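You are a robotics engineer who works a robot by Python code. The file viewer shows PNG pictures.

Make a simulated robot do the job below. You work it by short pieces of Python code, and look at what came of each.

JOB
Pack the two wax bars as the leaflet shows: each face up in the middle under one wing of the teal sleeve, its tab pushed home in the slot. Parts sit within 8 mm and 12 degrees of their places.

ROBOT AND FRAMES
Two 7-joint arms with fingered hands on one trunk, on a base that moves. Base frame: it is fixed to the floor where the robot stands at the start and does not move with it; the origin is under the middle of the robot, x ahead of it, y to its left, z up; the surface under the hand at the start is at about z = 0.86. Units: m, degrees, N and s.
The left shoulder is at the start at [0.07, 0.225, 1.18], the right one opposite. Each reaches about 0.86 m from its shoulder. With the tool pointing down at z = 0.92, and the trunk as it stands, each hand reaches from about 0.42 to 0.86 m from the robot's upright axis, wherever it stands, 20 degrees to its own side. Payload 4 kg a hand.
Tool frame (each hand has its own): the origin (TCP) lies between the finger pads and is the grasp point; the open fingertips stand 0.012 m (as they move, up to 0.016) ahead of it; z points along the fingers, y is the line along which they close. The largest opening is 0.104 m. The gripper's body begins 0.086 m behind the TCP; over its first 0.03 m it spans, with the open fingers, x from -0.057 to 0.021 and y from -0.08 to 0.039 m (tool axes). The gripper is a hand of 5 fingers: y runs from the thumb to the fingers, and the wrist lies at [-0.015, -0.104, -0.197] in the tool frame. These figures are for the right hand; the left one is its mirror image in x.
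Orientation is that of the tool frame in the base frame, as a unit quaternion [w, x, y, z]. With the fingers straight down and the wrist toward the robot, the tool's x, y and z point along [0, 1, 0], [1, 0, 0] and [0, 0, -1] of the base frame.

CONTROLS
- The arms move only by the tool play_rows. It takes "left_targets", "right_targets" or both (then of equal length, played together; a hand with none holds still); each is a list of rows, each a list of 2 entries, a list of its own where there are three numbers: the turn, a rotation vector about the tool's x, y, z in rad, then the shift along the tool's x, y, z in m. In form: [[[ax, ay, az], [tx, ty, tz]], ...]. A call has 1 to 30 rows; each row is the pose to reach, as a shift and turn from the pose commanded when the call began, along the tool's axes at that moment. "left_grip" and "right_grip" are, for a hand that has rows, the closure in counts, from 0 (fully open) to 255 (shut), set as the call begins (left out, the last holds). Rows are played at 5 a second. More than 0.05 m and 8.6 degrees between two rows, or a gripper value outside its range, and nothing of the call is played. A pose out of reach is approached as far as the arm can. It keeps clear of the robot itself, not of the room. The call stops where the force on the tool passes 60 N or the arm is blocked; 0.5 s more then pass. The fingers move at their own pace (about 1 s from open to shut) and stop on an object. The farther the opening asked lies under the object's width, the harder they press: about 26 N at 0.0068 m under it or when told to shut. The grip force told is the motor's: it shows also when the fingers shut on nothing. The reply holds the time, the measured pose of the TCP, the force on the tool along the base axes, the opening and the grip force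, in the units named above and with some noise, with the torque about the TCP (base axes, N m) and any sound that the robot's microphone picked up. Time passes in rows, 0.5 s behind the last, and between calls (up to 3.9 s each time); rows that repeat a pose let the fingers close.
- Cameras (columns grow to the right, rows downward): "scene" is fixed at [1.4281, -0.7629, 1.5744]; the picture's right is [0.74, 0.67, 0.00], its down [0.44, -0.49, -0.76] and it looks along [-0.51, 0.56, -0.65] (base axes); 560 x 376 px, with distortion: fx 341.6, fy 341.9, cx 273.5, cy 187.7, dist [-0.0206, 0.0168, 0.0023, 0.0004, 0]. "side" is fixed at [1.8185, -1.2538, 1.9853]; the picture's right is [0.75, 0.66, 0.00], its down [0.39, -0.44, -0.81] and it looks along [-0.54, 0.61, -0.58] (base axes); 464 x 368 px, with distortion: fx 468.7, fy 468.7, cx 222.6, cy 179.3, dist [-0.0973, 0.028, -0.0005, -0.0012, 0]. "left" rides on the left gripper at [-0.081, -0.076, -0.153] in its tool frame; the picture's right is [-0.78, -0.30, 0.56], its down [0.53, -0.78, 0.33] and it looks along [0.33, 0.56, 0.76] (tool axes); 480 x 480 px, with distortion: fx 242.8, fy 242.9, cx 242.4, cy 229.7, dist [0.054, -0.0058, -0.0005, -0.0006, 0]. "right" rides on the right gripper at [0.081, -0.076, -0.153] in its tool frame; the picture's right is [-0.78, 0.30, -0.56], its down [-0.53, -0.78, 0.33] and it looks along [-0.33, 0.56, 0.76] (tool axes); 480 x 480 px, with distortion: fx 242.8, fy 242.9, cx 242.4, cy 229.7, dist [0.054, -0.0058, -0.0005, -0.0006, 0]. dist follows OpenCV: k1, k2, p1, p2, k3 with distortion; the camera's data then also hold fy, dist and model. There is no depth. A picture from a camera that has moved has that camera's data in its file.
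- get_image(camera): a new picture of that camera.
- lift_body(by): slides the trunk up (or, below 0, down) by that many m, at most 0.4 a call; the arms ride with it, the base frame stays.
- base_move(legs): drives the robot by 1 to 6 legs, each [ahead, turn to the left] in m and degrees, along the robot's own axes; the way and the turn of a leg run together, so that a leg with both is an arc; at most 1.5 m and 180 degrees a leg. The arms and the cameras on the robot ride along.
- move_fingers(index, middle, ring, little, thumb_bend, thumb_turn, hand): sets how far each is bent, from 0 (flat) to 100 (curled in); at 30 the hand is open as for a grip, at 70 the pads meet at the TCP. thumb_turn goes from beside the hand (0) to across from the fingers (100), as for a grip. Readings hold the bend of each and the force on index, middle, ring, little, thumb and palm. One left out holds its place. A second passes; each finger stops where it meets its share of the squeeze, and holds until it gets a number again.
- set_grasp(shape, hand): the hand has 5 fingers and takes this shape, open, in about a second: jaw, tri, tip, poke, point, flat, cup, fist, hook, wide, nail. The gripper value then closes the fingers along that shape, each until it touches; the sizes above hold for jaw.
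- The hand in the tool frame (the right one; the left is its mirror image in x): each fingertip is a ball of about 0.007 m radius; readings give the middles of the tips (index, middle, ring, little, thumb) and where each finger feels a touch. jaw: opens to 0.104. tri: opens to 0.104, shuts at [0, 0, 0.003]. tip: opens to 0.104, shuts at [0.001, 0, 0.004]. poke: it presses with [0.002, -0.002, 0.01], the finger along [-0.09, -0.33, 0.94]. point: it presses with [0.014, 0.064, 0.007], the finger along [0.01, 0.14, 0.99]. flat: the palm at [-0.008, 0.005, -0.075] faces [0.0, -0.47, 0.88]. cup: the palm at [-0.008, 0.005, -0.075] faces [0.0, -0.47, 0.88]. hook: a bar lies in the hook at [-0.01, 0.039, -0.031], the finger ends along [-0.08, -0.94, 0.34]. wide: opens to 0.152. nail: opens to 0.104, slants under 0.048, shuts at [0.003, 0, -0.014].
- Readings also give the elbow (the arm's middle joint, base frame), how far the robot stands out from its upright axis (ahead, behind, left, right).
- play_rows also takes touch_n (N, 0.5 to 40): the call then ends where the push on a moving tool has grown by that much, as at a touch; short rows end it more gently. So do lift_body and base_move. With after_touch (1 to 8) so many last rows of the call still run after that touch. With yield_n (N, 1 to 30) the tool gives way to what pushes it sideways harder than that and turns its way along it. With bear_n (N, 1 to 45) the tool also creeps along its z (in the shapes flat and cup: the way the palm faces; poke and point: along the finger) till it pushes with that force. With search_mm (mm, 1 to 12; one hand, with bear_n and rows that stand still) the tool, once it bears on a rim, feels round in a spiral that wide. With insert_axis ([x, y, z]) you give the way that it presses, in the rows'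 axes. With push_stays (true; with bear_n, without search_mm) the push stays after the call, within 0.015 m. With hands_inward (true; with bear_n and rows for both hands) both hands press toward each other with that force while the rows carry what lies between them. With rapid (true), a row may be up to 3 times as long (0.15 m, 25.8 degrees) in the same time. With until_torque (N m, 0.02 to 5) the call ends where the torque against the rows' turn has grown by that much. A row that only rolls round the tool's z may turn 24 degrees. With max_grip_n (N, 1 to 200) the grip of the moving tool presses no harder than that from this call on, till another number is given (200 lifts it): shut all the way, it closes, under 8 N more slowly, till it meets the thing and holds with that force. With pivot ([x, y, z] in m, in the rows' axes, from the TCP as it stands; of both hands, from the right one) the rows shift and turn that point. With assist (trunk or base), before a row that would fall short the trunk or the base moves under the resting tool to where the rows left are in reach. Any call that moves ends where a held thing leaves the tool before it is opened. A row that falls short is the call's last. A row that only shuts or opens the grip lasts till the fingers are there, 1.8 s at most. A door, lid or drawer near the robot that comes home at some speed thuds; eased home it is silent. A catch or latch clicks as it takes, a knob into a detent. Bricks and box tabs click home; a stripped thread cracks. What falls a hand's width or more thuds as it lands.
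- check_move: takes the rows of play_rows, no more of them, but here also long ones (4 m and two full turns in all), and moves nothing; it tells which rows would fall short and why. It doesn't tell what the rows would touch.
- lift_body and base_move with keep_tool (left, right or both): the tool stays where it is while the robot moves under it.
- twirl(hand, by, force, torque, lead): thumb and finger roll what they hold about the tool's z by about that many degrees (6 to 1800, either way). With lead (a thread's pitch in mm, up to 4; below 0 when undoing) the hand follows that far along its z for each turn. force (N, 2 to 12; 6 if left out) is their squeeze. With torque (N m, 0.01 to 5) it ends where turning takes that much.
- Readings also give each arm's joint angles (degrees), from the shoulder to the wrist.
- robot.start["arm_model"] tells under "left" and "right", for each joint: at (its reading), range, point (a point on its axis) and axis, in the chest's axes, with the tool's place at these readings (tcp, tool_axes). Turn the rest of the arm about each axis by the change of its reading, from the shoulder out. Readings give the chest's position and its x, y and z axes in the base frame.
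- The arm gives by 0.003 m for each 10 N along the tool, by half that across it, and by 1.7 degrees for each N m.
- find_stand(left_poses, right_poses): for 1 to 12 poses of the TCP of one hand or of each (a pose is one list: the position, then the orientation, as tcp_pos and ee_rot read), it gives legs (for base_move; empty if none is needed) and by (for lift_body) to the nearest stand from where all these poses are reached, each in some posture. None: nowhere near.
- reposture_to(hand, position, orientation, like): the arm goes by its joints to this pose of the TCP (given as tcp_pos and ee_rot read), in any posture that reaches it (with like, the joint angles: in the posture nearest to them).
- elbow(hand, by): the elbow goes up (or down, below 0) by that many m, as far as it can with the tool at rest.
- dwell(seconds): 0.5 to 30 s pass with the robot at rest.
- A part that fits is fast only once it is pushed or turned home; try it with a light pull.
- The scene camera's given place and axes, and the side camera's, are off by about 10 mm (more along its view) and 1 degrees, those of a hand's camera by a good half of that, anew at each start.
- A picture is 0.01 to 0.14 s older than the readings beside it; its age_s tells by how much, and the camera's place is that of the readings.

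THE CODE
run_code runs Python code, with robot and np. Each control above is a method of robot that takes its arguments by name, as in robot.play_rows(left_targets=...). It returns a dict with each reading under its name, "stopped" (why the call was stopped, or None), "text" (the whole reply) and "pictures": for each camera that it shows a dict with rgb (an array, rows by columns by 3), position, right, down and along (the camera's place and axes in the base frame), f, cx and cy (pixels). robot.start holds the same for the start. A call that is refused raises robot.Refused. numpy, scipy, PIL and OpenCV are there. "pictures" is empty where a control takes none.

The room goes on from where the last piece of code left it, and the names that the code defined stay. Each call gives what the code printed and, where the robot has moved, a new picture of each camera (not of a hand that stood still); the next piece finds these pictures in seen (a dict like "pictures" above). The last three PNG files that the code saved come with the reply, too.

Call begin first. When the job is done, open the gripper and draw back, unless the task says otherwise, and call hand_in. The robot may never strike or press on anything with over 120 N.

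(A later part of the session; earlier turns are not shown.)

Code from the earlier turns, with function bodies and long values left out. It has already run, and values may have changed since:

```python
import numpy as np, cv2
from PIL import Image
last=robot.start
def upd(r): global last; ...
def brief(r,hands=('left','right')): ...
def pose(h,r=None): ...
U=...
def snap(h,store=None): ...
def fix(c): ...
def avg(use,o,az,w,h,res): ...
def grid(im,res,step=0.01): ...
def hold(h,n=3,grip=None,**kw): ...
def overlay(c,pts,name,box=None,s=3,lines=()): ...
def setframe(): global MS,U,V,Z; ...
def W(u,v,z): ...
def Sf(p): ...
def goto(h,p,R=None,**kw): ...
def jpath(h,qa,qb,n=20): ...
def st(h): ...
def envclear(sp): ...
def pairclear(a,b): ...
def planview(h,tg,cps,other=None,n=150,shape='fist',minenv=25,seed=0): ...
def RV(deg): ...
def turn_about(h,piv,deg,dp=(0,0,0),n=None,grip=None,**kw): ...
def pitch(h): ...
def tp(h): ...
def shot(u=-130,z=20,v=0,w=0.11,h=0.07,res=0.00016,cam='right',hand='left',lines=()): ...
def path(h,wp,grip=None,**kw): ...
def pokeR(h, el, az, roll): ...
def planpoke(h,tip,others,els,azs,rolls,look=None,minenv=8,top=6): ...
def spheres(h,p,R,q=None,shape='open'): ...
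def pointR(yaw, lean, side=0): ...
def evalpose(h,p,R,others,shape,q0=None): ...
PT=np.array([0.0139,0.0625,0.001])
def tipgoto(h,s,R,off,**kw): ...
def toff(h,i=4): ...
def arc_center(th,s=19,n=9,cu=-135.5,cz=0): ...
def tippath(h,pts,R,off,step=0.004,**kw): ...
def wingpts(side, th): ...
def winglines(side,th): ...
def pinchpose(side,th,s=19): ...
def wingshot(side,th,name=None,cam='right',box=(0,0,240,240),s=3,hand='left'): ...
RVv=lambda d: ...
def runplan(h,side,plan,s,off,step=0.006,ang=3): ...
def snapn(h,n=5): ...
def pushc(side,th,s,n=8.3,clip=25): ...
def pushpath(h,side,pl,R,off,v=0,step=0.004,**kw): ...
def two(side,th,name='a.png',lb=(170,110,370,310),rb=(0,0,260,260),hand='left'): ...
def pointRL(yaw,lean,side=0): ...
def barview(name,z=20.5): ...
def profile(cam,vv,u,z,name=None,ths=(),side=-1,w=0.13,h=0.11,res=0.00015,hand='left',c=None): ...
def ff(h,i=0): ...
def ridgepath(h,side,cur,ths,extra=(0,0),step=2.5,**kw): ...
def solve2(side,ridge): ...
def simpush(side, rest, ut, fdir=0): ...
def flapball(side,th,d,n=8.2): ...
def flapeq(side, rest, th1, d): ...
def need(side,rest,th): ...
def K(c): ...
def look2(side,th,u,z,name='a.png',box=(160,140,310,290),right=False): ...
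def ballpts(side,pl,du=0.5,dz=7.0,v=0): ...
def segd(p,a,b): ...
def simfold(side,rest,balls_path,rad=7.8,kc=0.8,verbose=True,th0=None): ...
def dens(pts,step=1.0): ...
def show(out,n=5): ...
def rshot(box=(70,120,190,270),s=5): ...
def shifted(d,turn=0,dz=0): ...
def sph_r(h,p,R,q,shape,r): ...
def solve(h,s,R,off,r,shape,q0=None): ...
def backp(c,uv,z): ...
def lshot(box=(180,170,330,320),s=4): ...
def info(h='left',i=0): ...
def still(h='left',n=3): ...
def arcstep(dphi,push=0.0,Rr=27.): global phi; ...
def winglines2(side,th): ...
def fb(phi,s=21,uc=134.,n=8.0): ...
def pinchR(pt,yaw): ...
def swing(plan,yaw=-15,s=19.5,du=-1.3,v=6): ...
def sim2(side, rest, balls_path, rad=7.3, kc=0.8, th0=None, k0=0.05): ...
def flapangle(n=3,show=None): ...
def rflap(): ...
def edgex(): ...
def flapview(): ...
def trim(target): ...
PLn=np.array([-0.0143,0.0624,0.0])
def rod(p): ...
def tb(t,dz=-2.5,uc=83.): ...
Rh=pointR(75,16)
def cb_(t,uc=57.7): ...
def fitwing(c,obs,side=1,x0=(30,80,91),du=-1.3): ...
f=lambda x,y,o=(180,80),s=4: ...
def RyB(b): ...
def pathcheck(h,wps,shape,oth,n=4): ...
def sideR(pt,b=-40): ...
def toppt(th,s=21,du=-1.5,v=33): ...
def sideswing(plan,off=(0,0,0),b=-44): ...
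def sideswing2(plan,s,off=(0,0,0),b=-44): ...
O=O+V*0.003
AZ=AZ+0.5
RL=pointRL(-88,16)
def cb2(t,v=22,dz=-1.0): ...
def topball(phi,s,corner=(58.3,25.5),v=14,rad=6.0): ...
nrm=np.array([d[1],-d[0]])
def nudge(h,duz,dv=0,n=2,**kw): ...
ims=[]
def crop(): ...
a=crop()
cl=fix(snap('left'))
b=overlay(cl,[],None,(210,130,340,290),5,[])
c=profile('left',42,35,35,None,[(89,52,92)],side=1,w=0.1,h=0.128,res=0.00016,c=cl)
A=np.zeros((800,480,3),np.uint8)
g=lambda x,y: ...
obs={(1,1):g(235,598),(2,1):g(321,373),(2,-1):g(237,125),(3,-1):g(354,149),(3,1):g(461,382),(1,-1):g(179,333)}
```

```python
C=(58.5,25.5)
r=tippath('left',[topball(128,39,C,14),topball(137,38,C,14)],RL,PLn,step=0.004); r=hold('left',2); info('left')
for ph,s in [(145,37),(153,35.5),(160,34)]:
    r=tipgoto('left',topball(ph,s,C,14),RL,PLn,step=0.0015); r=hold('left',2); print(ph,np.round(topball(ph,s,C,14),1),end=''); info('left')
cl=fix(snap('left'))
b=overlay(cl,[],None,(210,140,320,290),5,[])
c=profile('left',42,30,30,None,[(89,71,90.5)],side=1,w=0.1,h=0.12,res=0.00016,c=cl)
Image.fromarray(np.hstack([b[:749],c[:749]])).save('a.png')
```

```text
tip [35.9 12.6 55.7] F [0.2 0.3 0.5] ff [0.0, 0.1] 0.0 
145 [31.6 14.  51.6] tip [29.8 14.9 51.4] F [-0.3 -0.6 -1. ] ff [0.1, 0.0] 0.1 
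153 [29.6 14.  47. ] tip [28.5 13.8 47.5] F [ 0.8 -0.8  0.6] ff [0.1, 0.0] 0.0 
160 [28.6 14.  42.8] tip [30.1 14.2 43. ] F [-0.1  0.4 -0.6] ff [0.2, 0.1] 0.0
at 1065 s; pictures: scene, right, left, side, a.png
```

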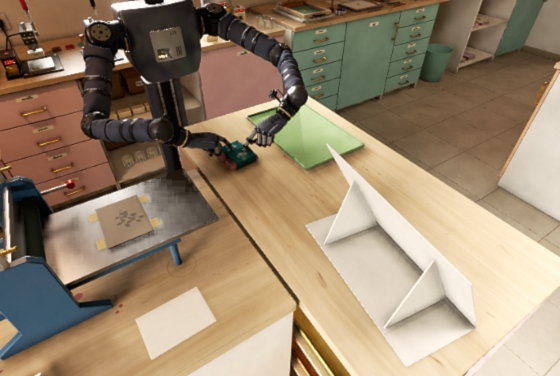

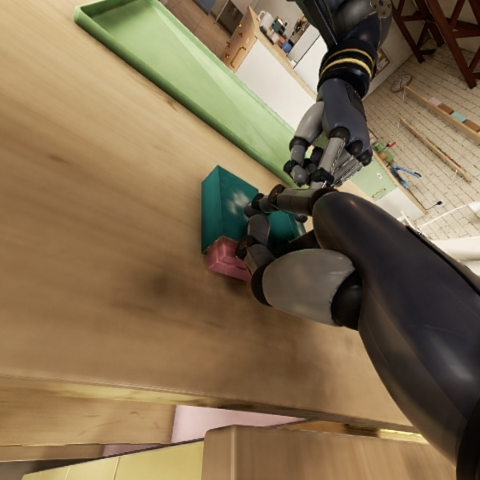

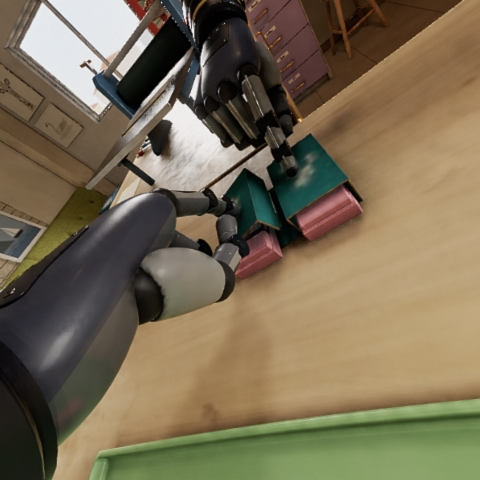

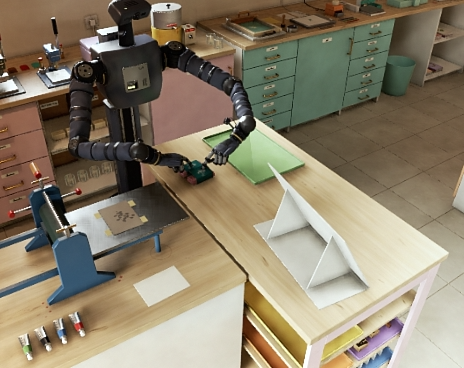

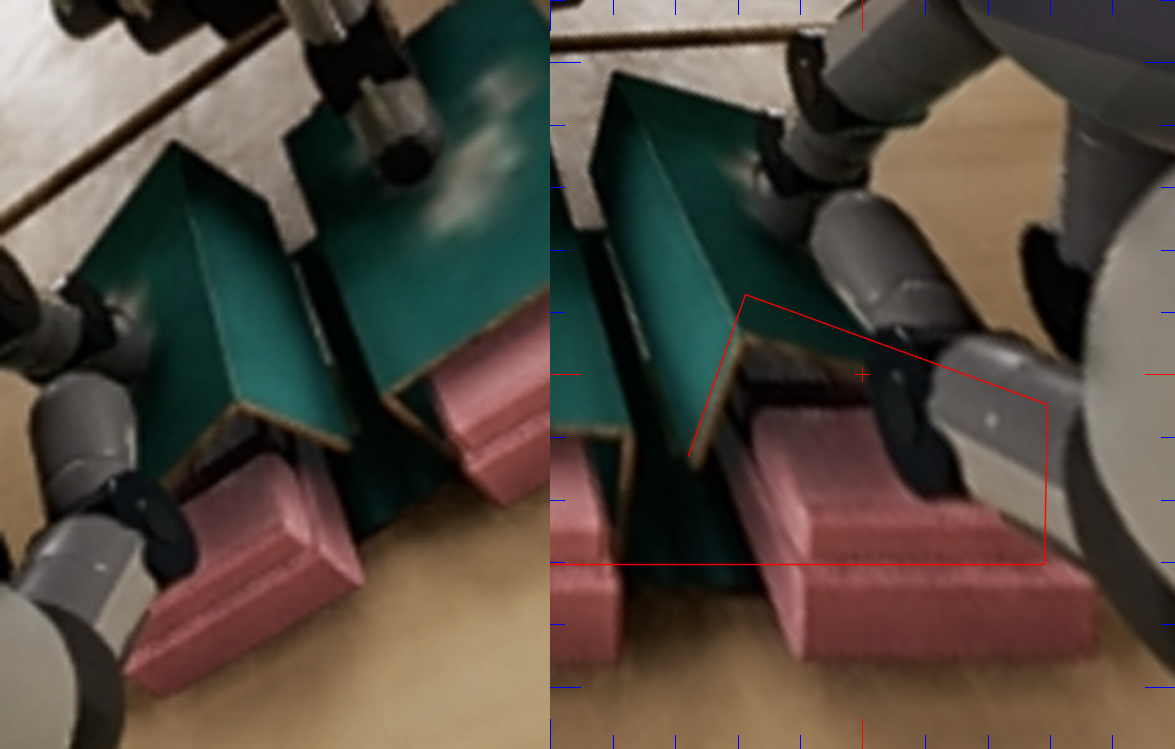

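```python
ims=[]
for i in range(5):
    r=nudge('left',(0.0,-1.7)); info('left')
    cl=fix(snap('left'))
    ims.append(profile('left',42,15,20,None,[],side=1,w=0.07,h=0.08,res=0.00016,c=cl))
    if 'click' in r['text'] or r['left_finger forces'][0]>1.2: break
Image.fromarray(np.hstack(ims[-4:])).save('a.png')
```

```text
tip [29.  13.4 42.6] F [ 0.1 -0.5  0.7] ff [0.4, 0.0] 0.0    contact [28.4 12.  36.7] rel tip [-0.6 -1.4 -5.8]
 tip [28.2 14.2 39.3] F [-0.   0.2  0.8] ff [0.4, 0.0] 0.0    contact [27.3 13.3 33.3] rel tip [-1.  -0.9 -6. ]
 tip [30.7 13.9 37.6] F [-1.  -0.5  0.4] ff [0.3, 0.0] 0.0    contact [29.7 13.8 31.1] rel tip [-1.  -0.1 -6.4]
 tip [30.5 13.3 36.8] F [0.  0.  0.3] ff [0.6, 0.1] 0.0    contact [30.5 13.2 30.1] rel tip [ 0.  -0.1 -6.7]
 tip [30.5 13.2 37. ] F [-0.9  0.4  0.3] ff [0.6, 0.0] 0.0    contact [31.2 13.1 30.6] rel tip [ 0.7 -0.1 -6.4]
at 1070 s; pictures: scene, right, left, side, a.png
```

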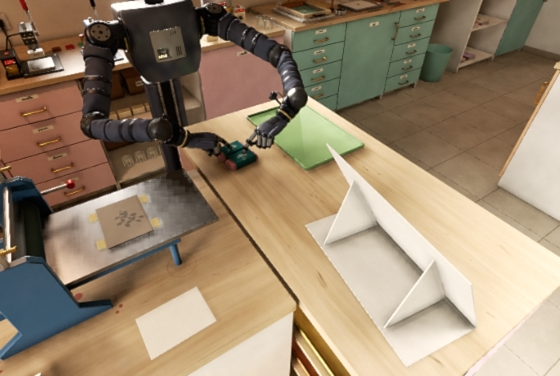

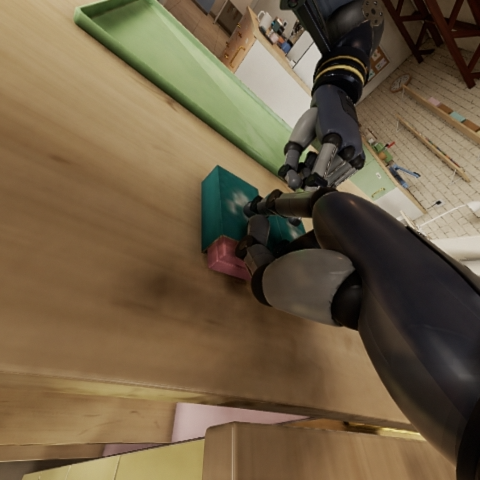

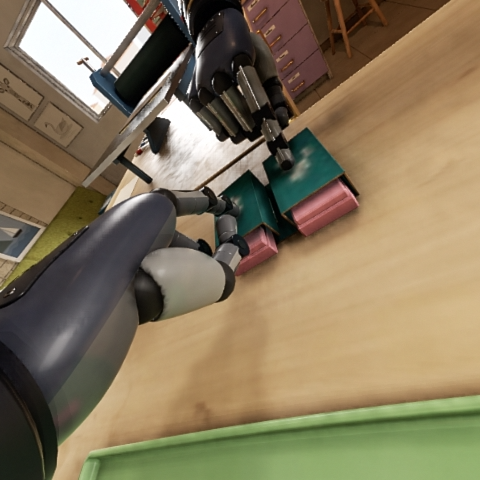

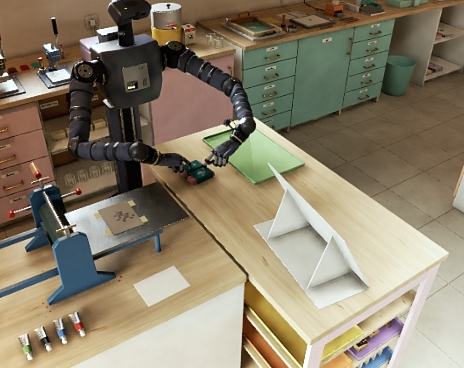

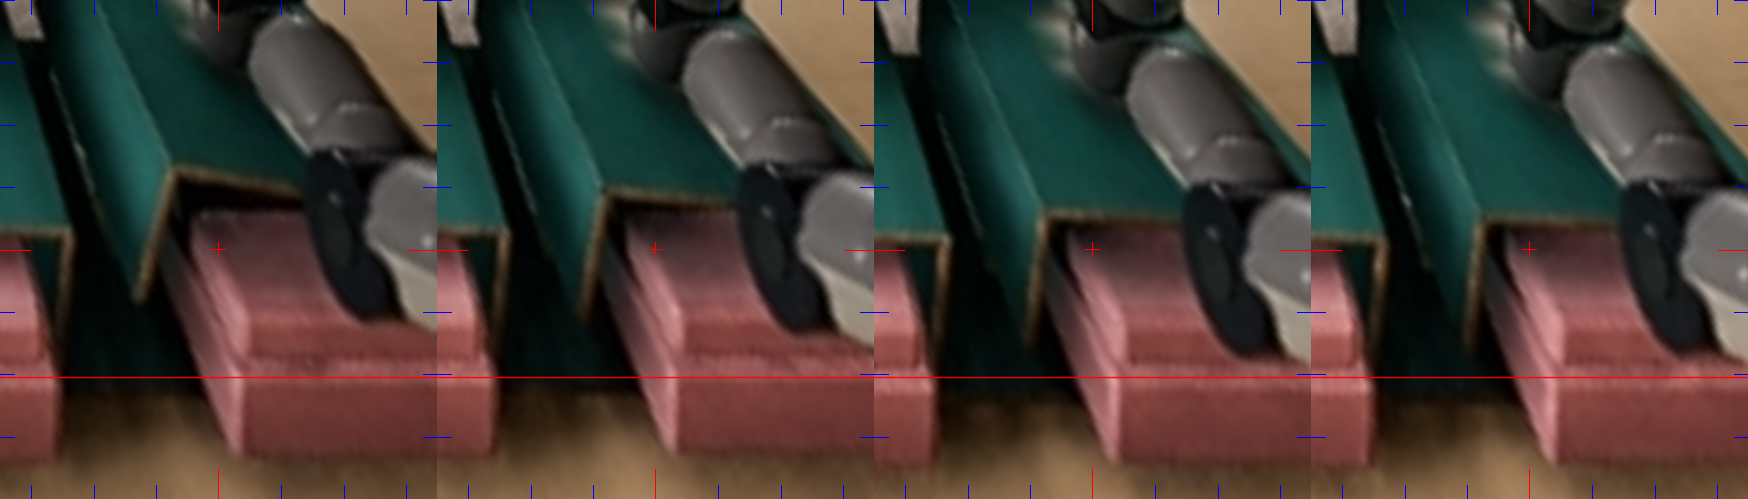

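```python
ims=[]
for i in range(5):
    r=nudge('left',(0.0,-1.2)); info('left')
    cl=fix(snap('left'))
    ims.append(profile('left',42,15,20,None,[],side=1,w=0.07,h=0.08,res=0.00016,c=cl))
    if 'click' in r['text'] or r['left_finger forces'][0]>3.5: break
Image.fromarray(np.hstack(ims[-4:])).save('a.png')
```

```text
tip [30.2 12.6 33.8] F [0.2 0.2 0.6] ff [0.7, 0.0] 0.0    contact [31.2 11.9 27.6] rel tip [ 1.  -0.6 -6.2]
  >> heard: click
at 1071 s; pictures: scene, right, left, side, a.png
```

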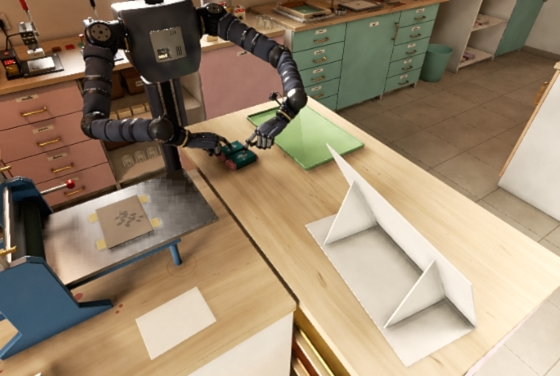

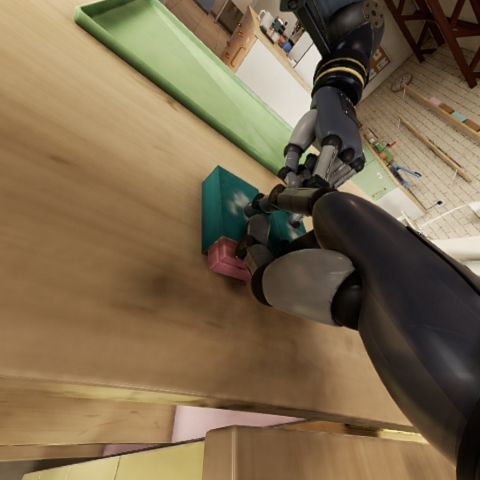

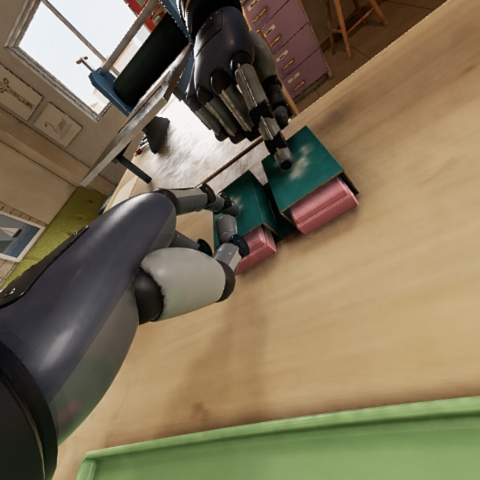

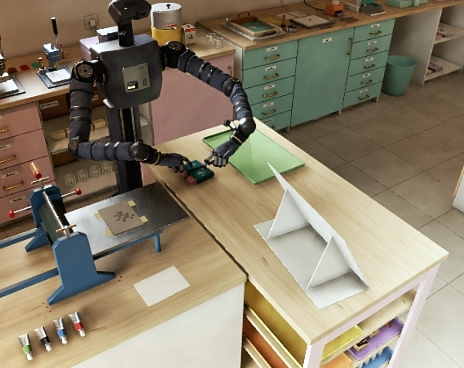

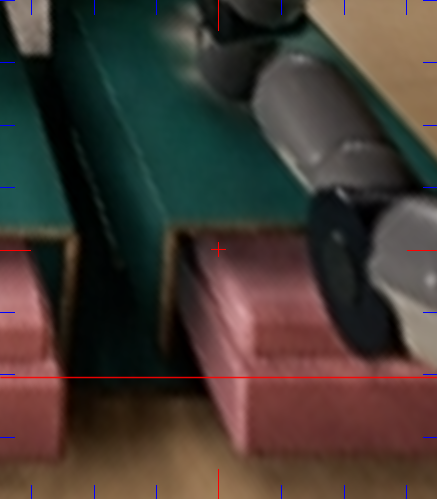

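```python
ims=[]
for i in range(4):
    r=nudge('left',(0.0,-1.0)); info('left')
    if r['left_finger forces'][0]>3.0: break
cl=fix(snap('left')); ims.append(profile('left',42,10,20,None,[],side=1,w=0.14,h=0.08,res=0.00016,c=cl))
r=nudge('left',(0,15)); info('left')
r=tippath('left',[(35,20,60),(70,30,60)],RL,PLn,step=0.006); r=hold('left',5); info('left')
cl=fix(snap('left')); ims.append(profile('left',42,10,20,None,[],side=1,w=0.14,h=0.08,res=0.00016,c=cl))
Image.fromarray(np.hstack(ims)).save('a.png')
```

```text
tip [31.2 12.5 33.3] F [-0.   0.2  2.6] ff [1.4, 0.0] 0.0    contact [30.5 13.  28.1] rel tip [-0.7  0.5 -5.3]
 tip [28.7 12.9 33.8] F [ 0.  -0.3  3.2] ff [2.7, 0.0] 0.0    contact [28.3 11.5 28.5] rel tip [-0.4 -1.4 -5.2]
 tip [28.9 12.6 34. ] F [ 1.  -1.   3.4] ff [2.9, 0.0] 0.0    contact [28.4 13.3 29. ] rel tip [-0.5  0.7 -5. ]
 tip [28.9 12.5 33.6] F [-0.4 -0.9  3.8] ff [4.5, 0.1] 0.0    contact [27.8 12.6 28.6] rel tip [-1.1  0.1 -5. ]
 tip [30.4 13.3 44. ] F [ 0.4 -0.2  0.2] ff [0.0, 0.0] 0.0 
 tip [69.6 30.2 59.7] F [ 0.6 -0.1  0.3] ff [0.0, 0.0] 0.0
at 1081 s; pictures: scene, left, side, a.png
```

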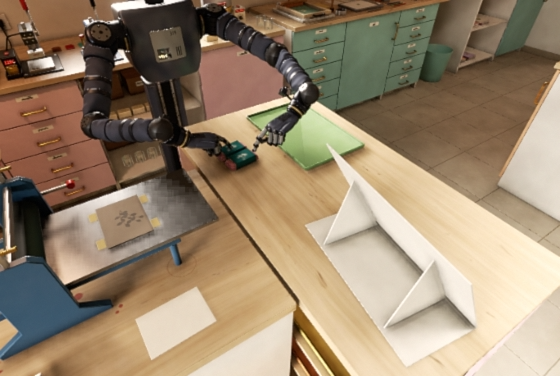

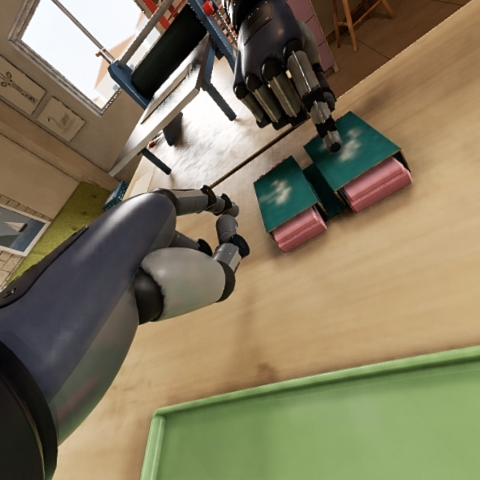

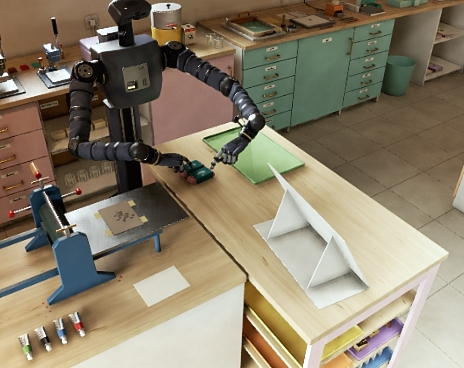

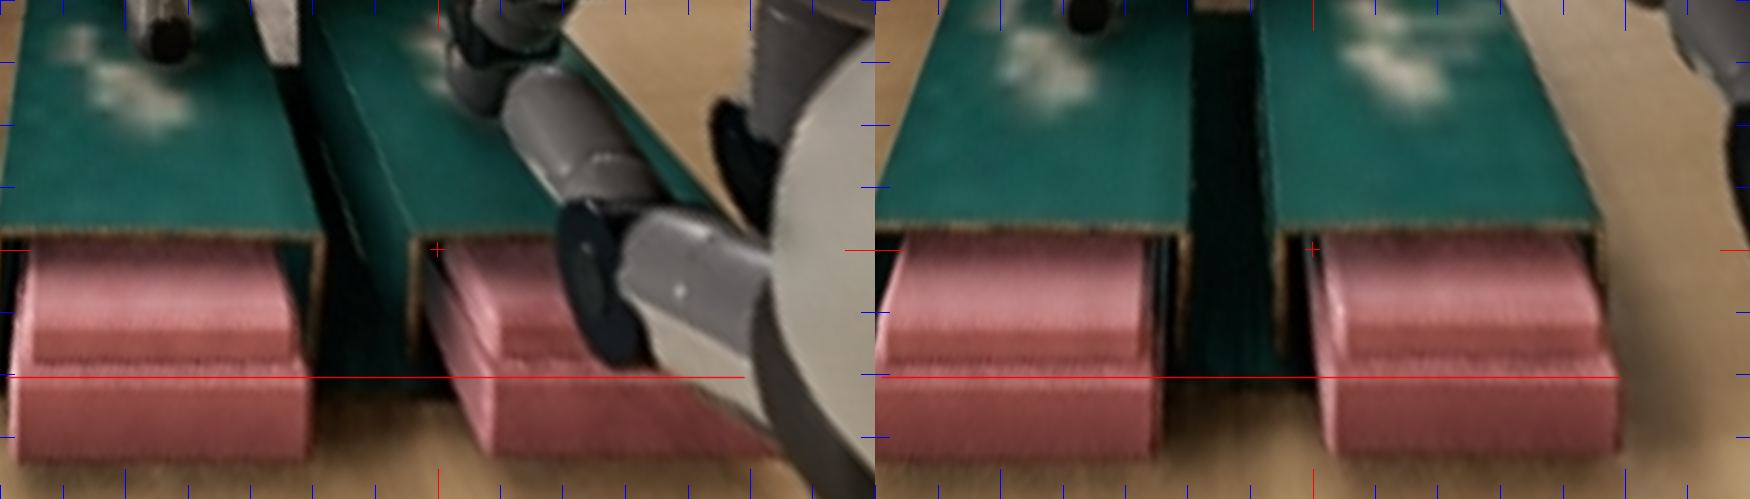

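```python
r=nudge('right',(0,14),dv=-2); info('right')
r=tippath('right',[(-25,-15,60),(0,-30,75)],Rh,PT,step=0.008); r=hold('right',2)
r=tipgoto('right',(25,-35,85),pointR(65,0),PT,step=0.01,ang=4); r=hold('right',4); info('right')
for l in r['text'].splitlines():
    if 'heard' in l: print(l)
cr=fix(snap('right')); cl=fix(snap('left'))
a=grid(avg([cr],W(0,0,21),AZ,0.16,0.15,0.0002),0.0002); b=grid(avg([cl],W(0,0,21),AZ,0.16,0.15,0.0002),0.0002)
Image.fromarray(np.hstack([a,b])).save('a.png')
```

```text
tip [-30.5  -7.3  37.8] F [-0.6 -0.3 -0.5] ff [0.0, 0.1] 0.1 
 tip [ 25.9 -33.9  86.4] F [1.  0.7 0.7] ff [0.1, 0.0] 0.0
at 1089 s; pictures: scene, right, side, a.png
```

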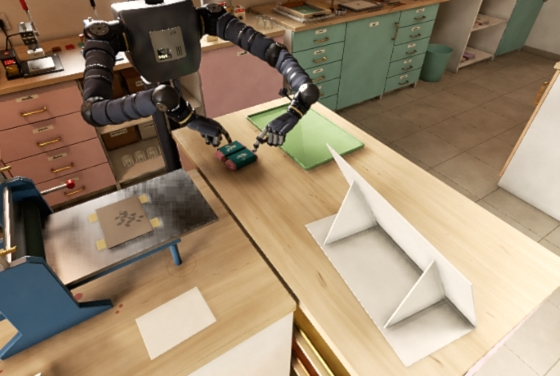

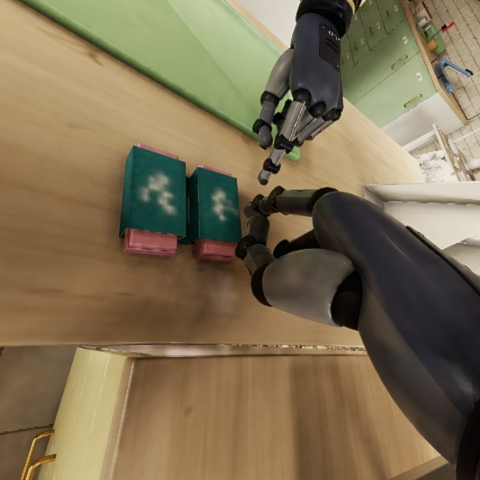

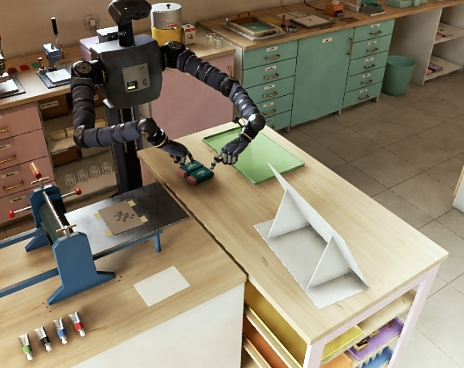

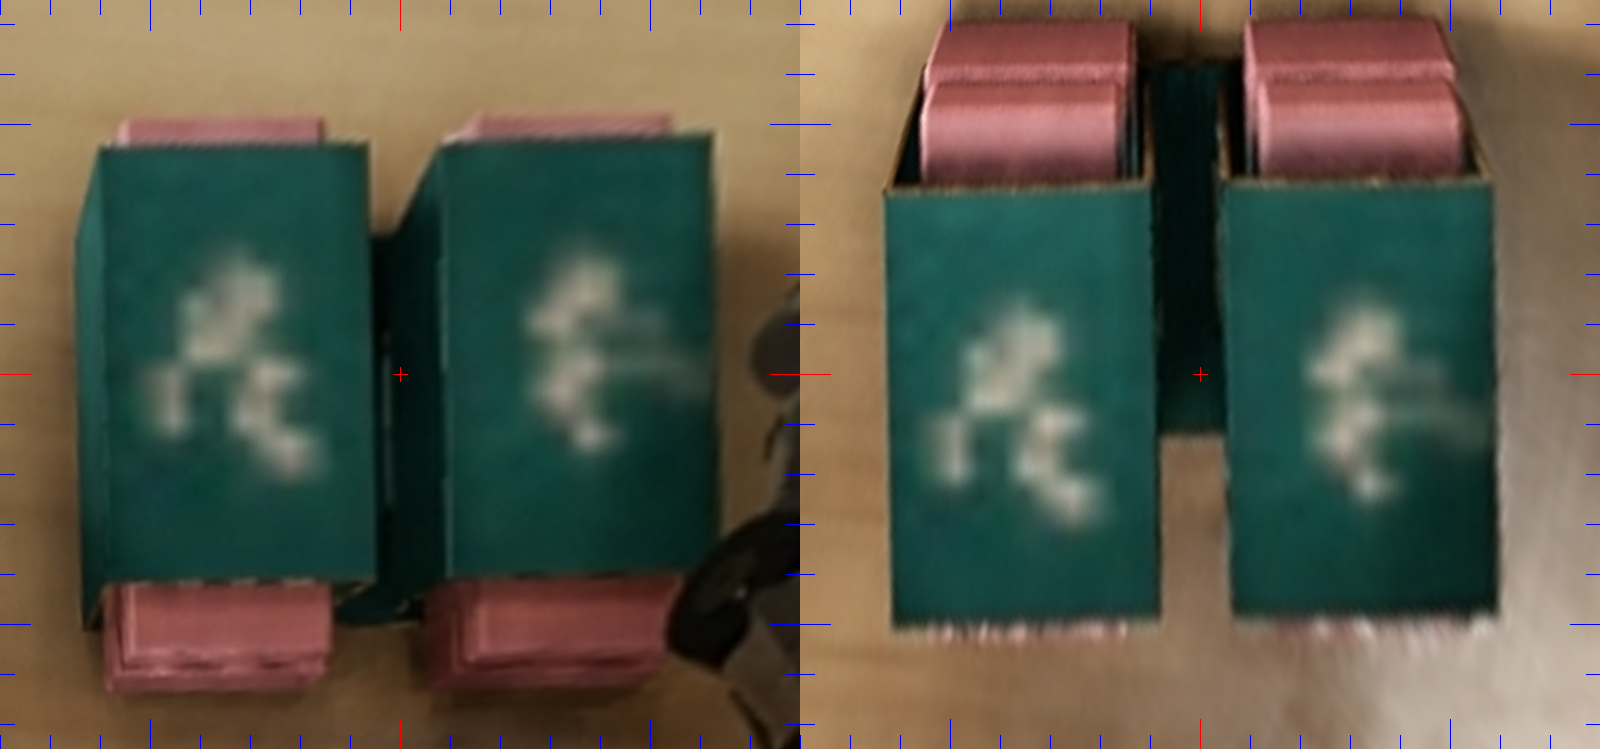

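```python
pl,Rl=pose('left'); pr,Rr=pose('right')
oth=[spheres('right',pr,Rr,np.array(last['right_joint angles'],float),'point')]
wl=[(pl+Z*0.06-U*0.02,Rl),(pl+Z*0.13-U*0.10+V*0.10,Rl)]
pathcheck('left',wl,'point',oth)
oth=[spheres('left',wl[-1][0],Rl,np.array(last['left_joint angles'],float),'point')]
wr=[(pr+Z*0.06,Rr),(pr+Z*0.11-U*0.07-V*0.04,Rr)]
pathcheck('right',wr,'open',oth)
```

```text
[ 61.  91. 103.] [ 76.  31. -71.  58. 120. -68. -67.] env,pair,margin,err [61, 65, 43, 0]
[-19. 191. 173.] [ 77.  54. -67.  83. 125. -72. -59.] env,pair,margin,err [99, 90, 39, 0]
[ 12. -96. 147.] [ 68.  23. -46.  77.  77. -84. -28.] env,pair,margin,err [63, 99, 31, 0]
[ -58. -136.  197.] [ 67.  33. -41.  95.  84. -91. -19.] env,pair,margin,err [99, 99, 24, 0]
at 1089 s; pictures: none, as the robot has not moved
```

```python
r=goto('left',*wl[-1],via=wl[:1],step=0.02)
r=goto('right',*wr[-1],via=wr[:1],step=0.02)
r=upd(robot.set_grasp(shape='jaw',hand='left')); r=upd(robot.set_grasp(shape='jaw',hand='right'))
r=hold('left',2,grip=0); r=hold('right',2,grip=0)
r=upd(robot.dwell(seconds=5)); brief(r); print([l for l in r['text'].splitlines() if 'heard' in l])
cr=fix(snap('right')); cl=fix(snap('left'))
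a=grid(avg([cr],W(0,0,21),AZ,0.16,0.15,0.00025),0.00025); b=grid(avg([cl],W(0,0,21),AZ,0.16,0.15,0.00025),0.00025)
Image.fromarray(np.hstack([a,b])).save('a.png')
s0=robot.start['pictures']['scene']['rgb']; s1=robot.get_image(camera='scene')['pictures']['scene']['rgb']
Image.fromarray(cv2.resize(np.hstack([s0[70:376,0:490],s1[70:376,0:490]]),None,fx=1.9,fy=1.9,interpolation=cv2.INTER_CUBIC)).save('b.png')
```

```text
t 1102.8 stopped None base [0.0864, -0.0047, -14.5]
  left [0.6815, 0.055, 1.0316] [0.135, 0.989, -0.063, -0.007] F [-0.1, 0.0, 0.2] w 0.1016 gf 0.0
  right [0.5874, -0.2609, 1.057] [0.003, 0.297, 0.955, -0.001] F [-0.1, -0.2, 0.9] w 0.1032 gf 0.0
[]
at 1103 s; pictures: scene, right, left, side, a.png, b.png
```

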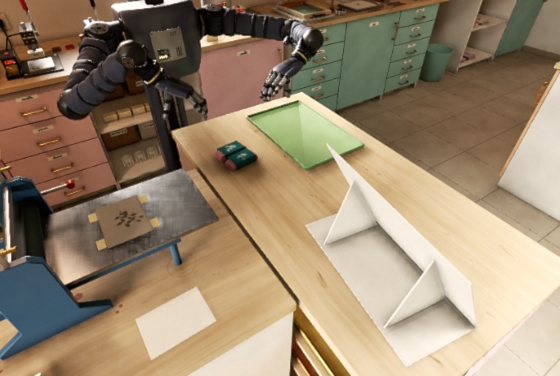

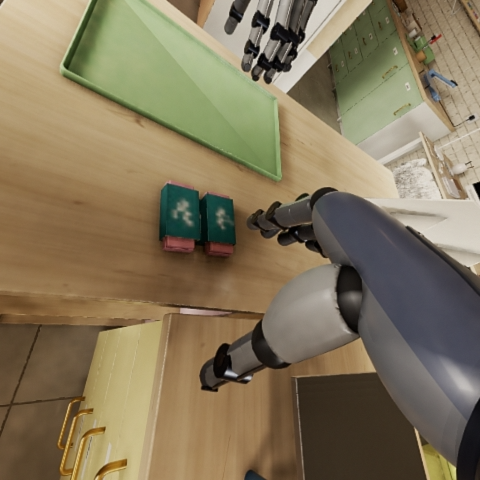

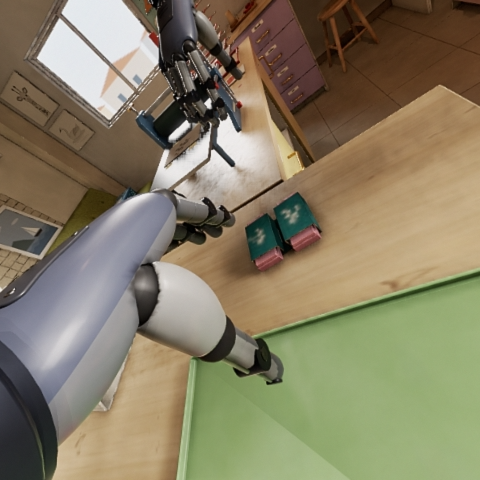

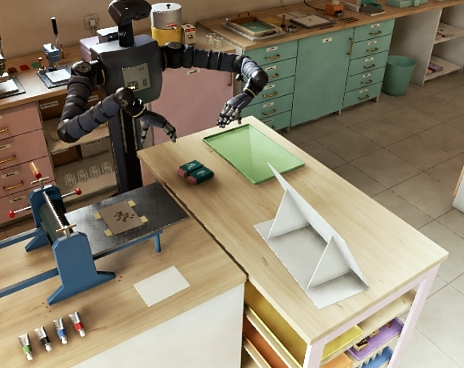

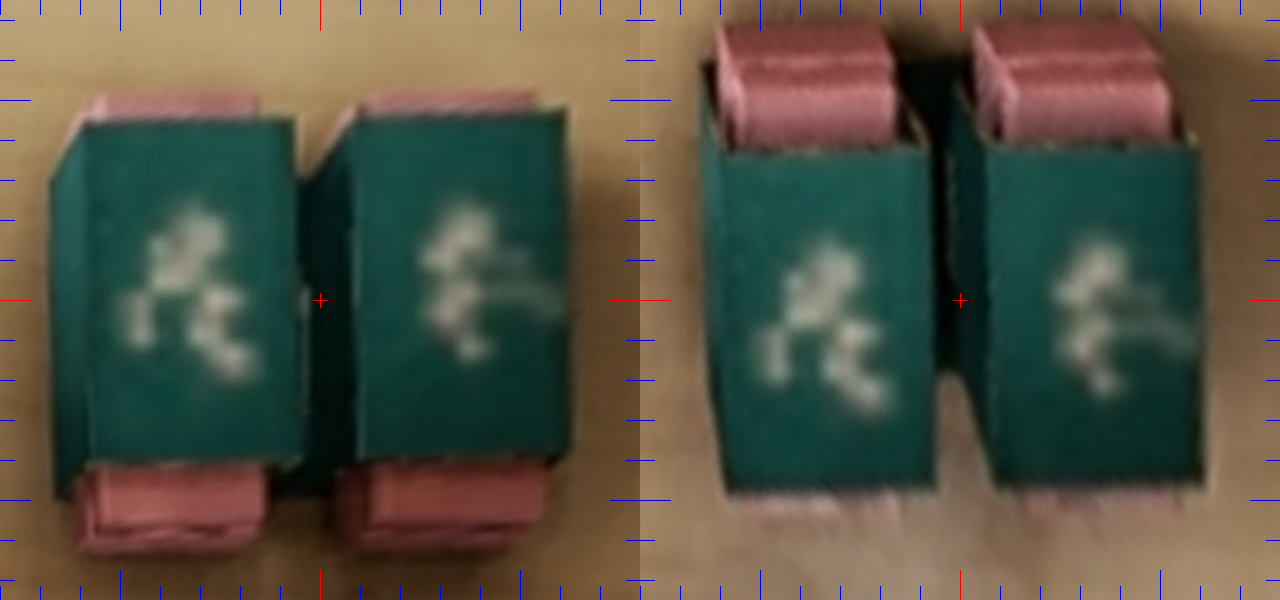

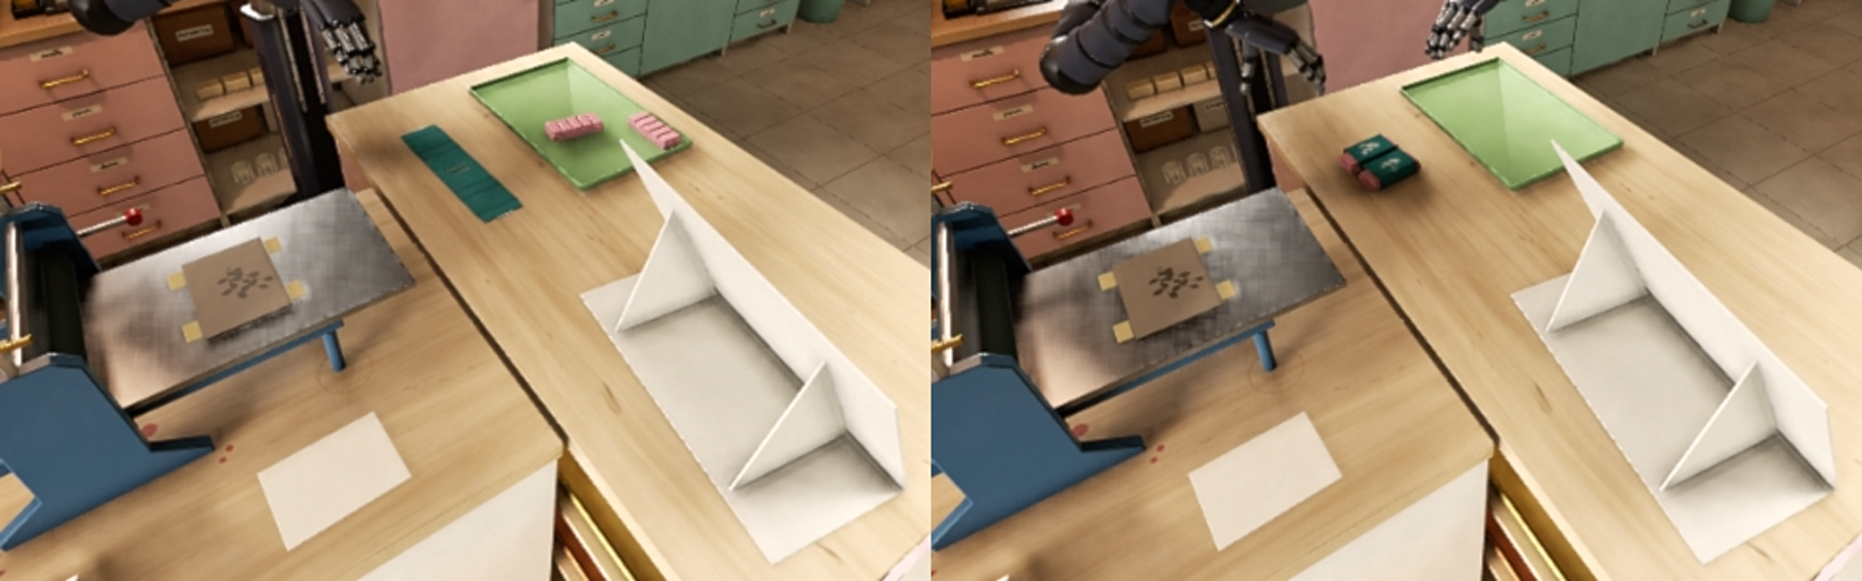

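Request:
hand_in()

```text
Handed in.
```

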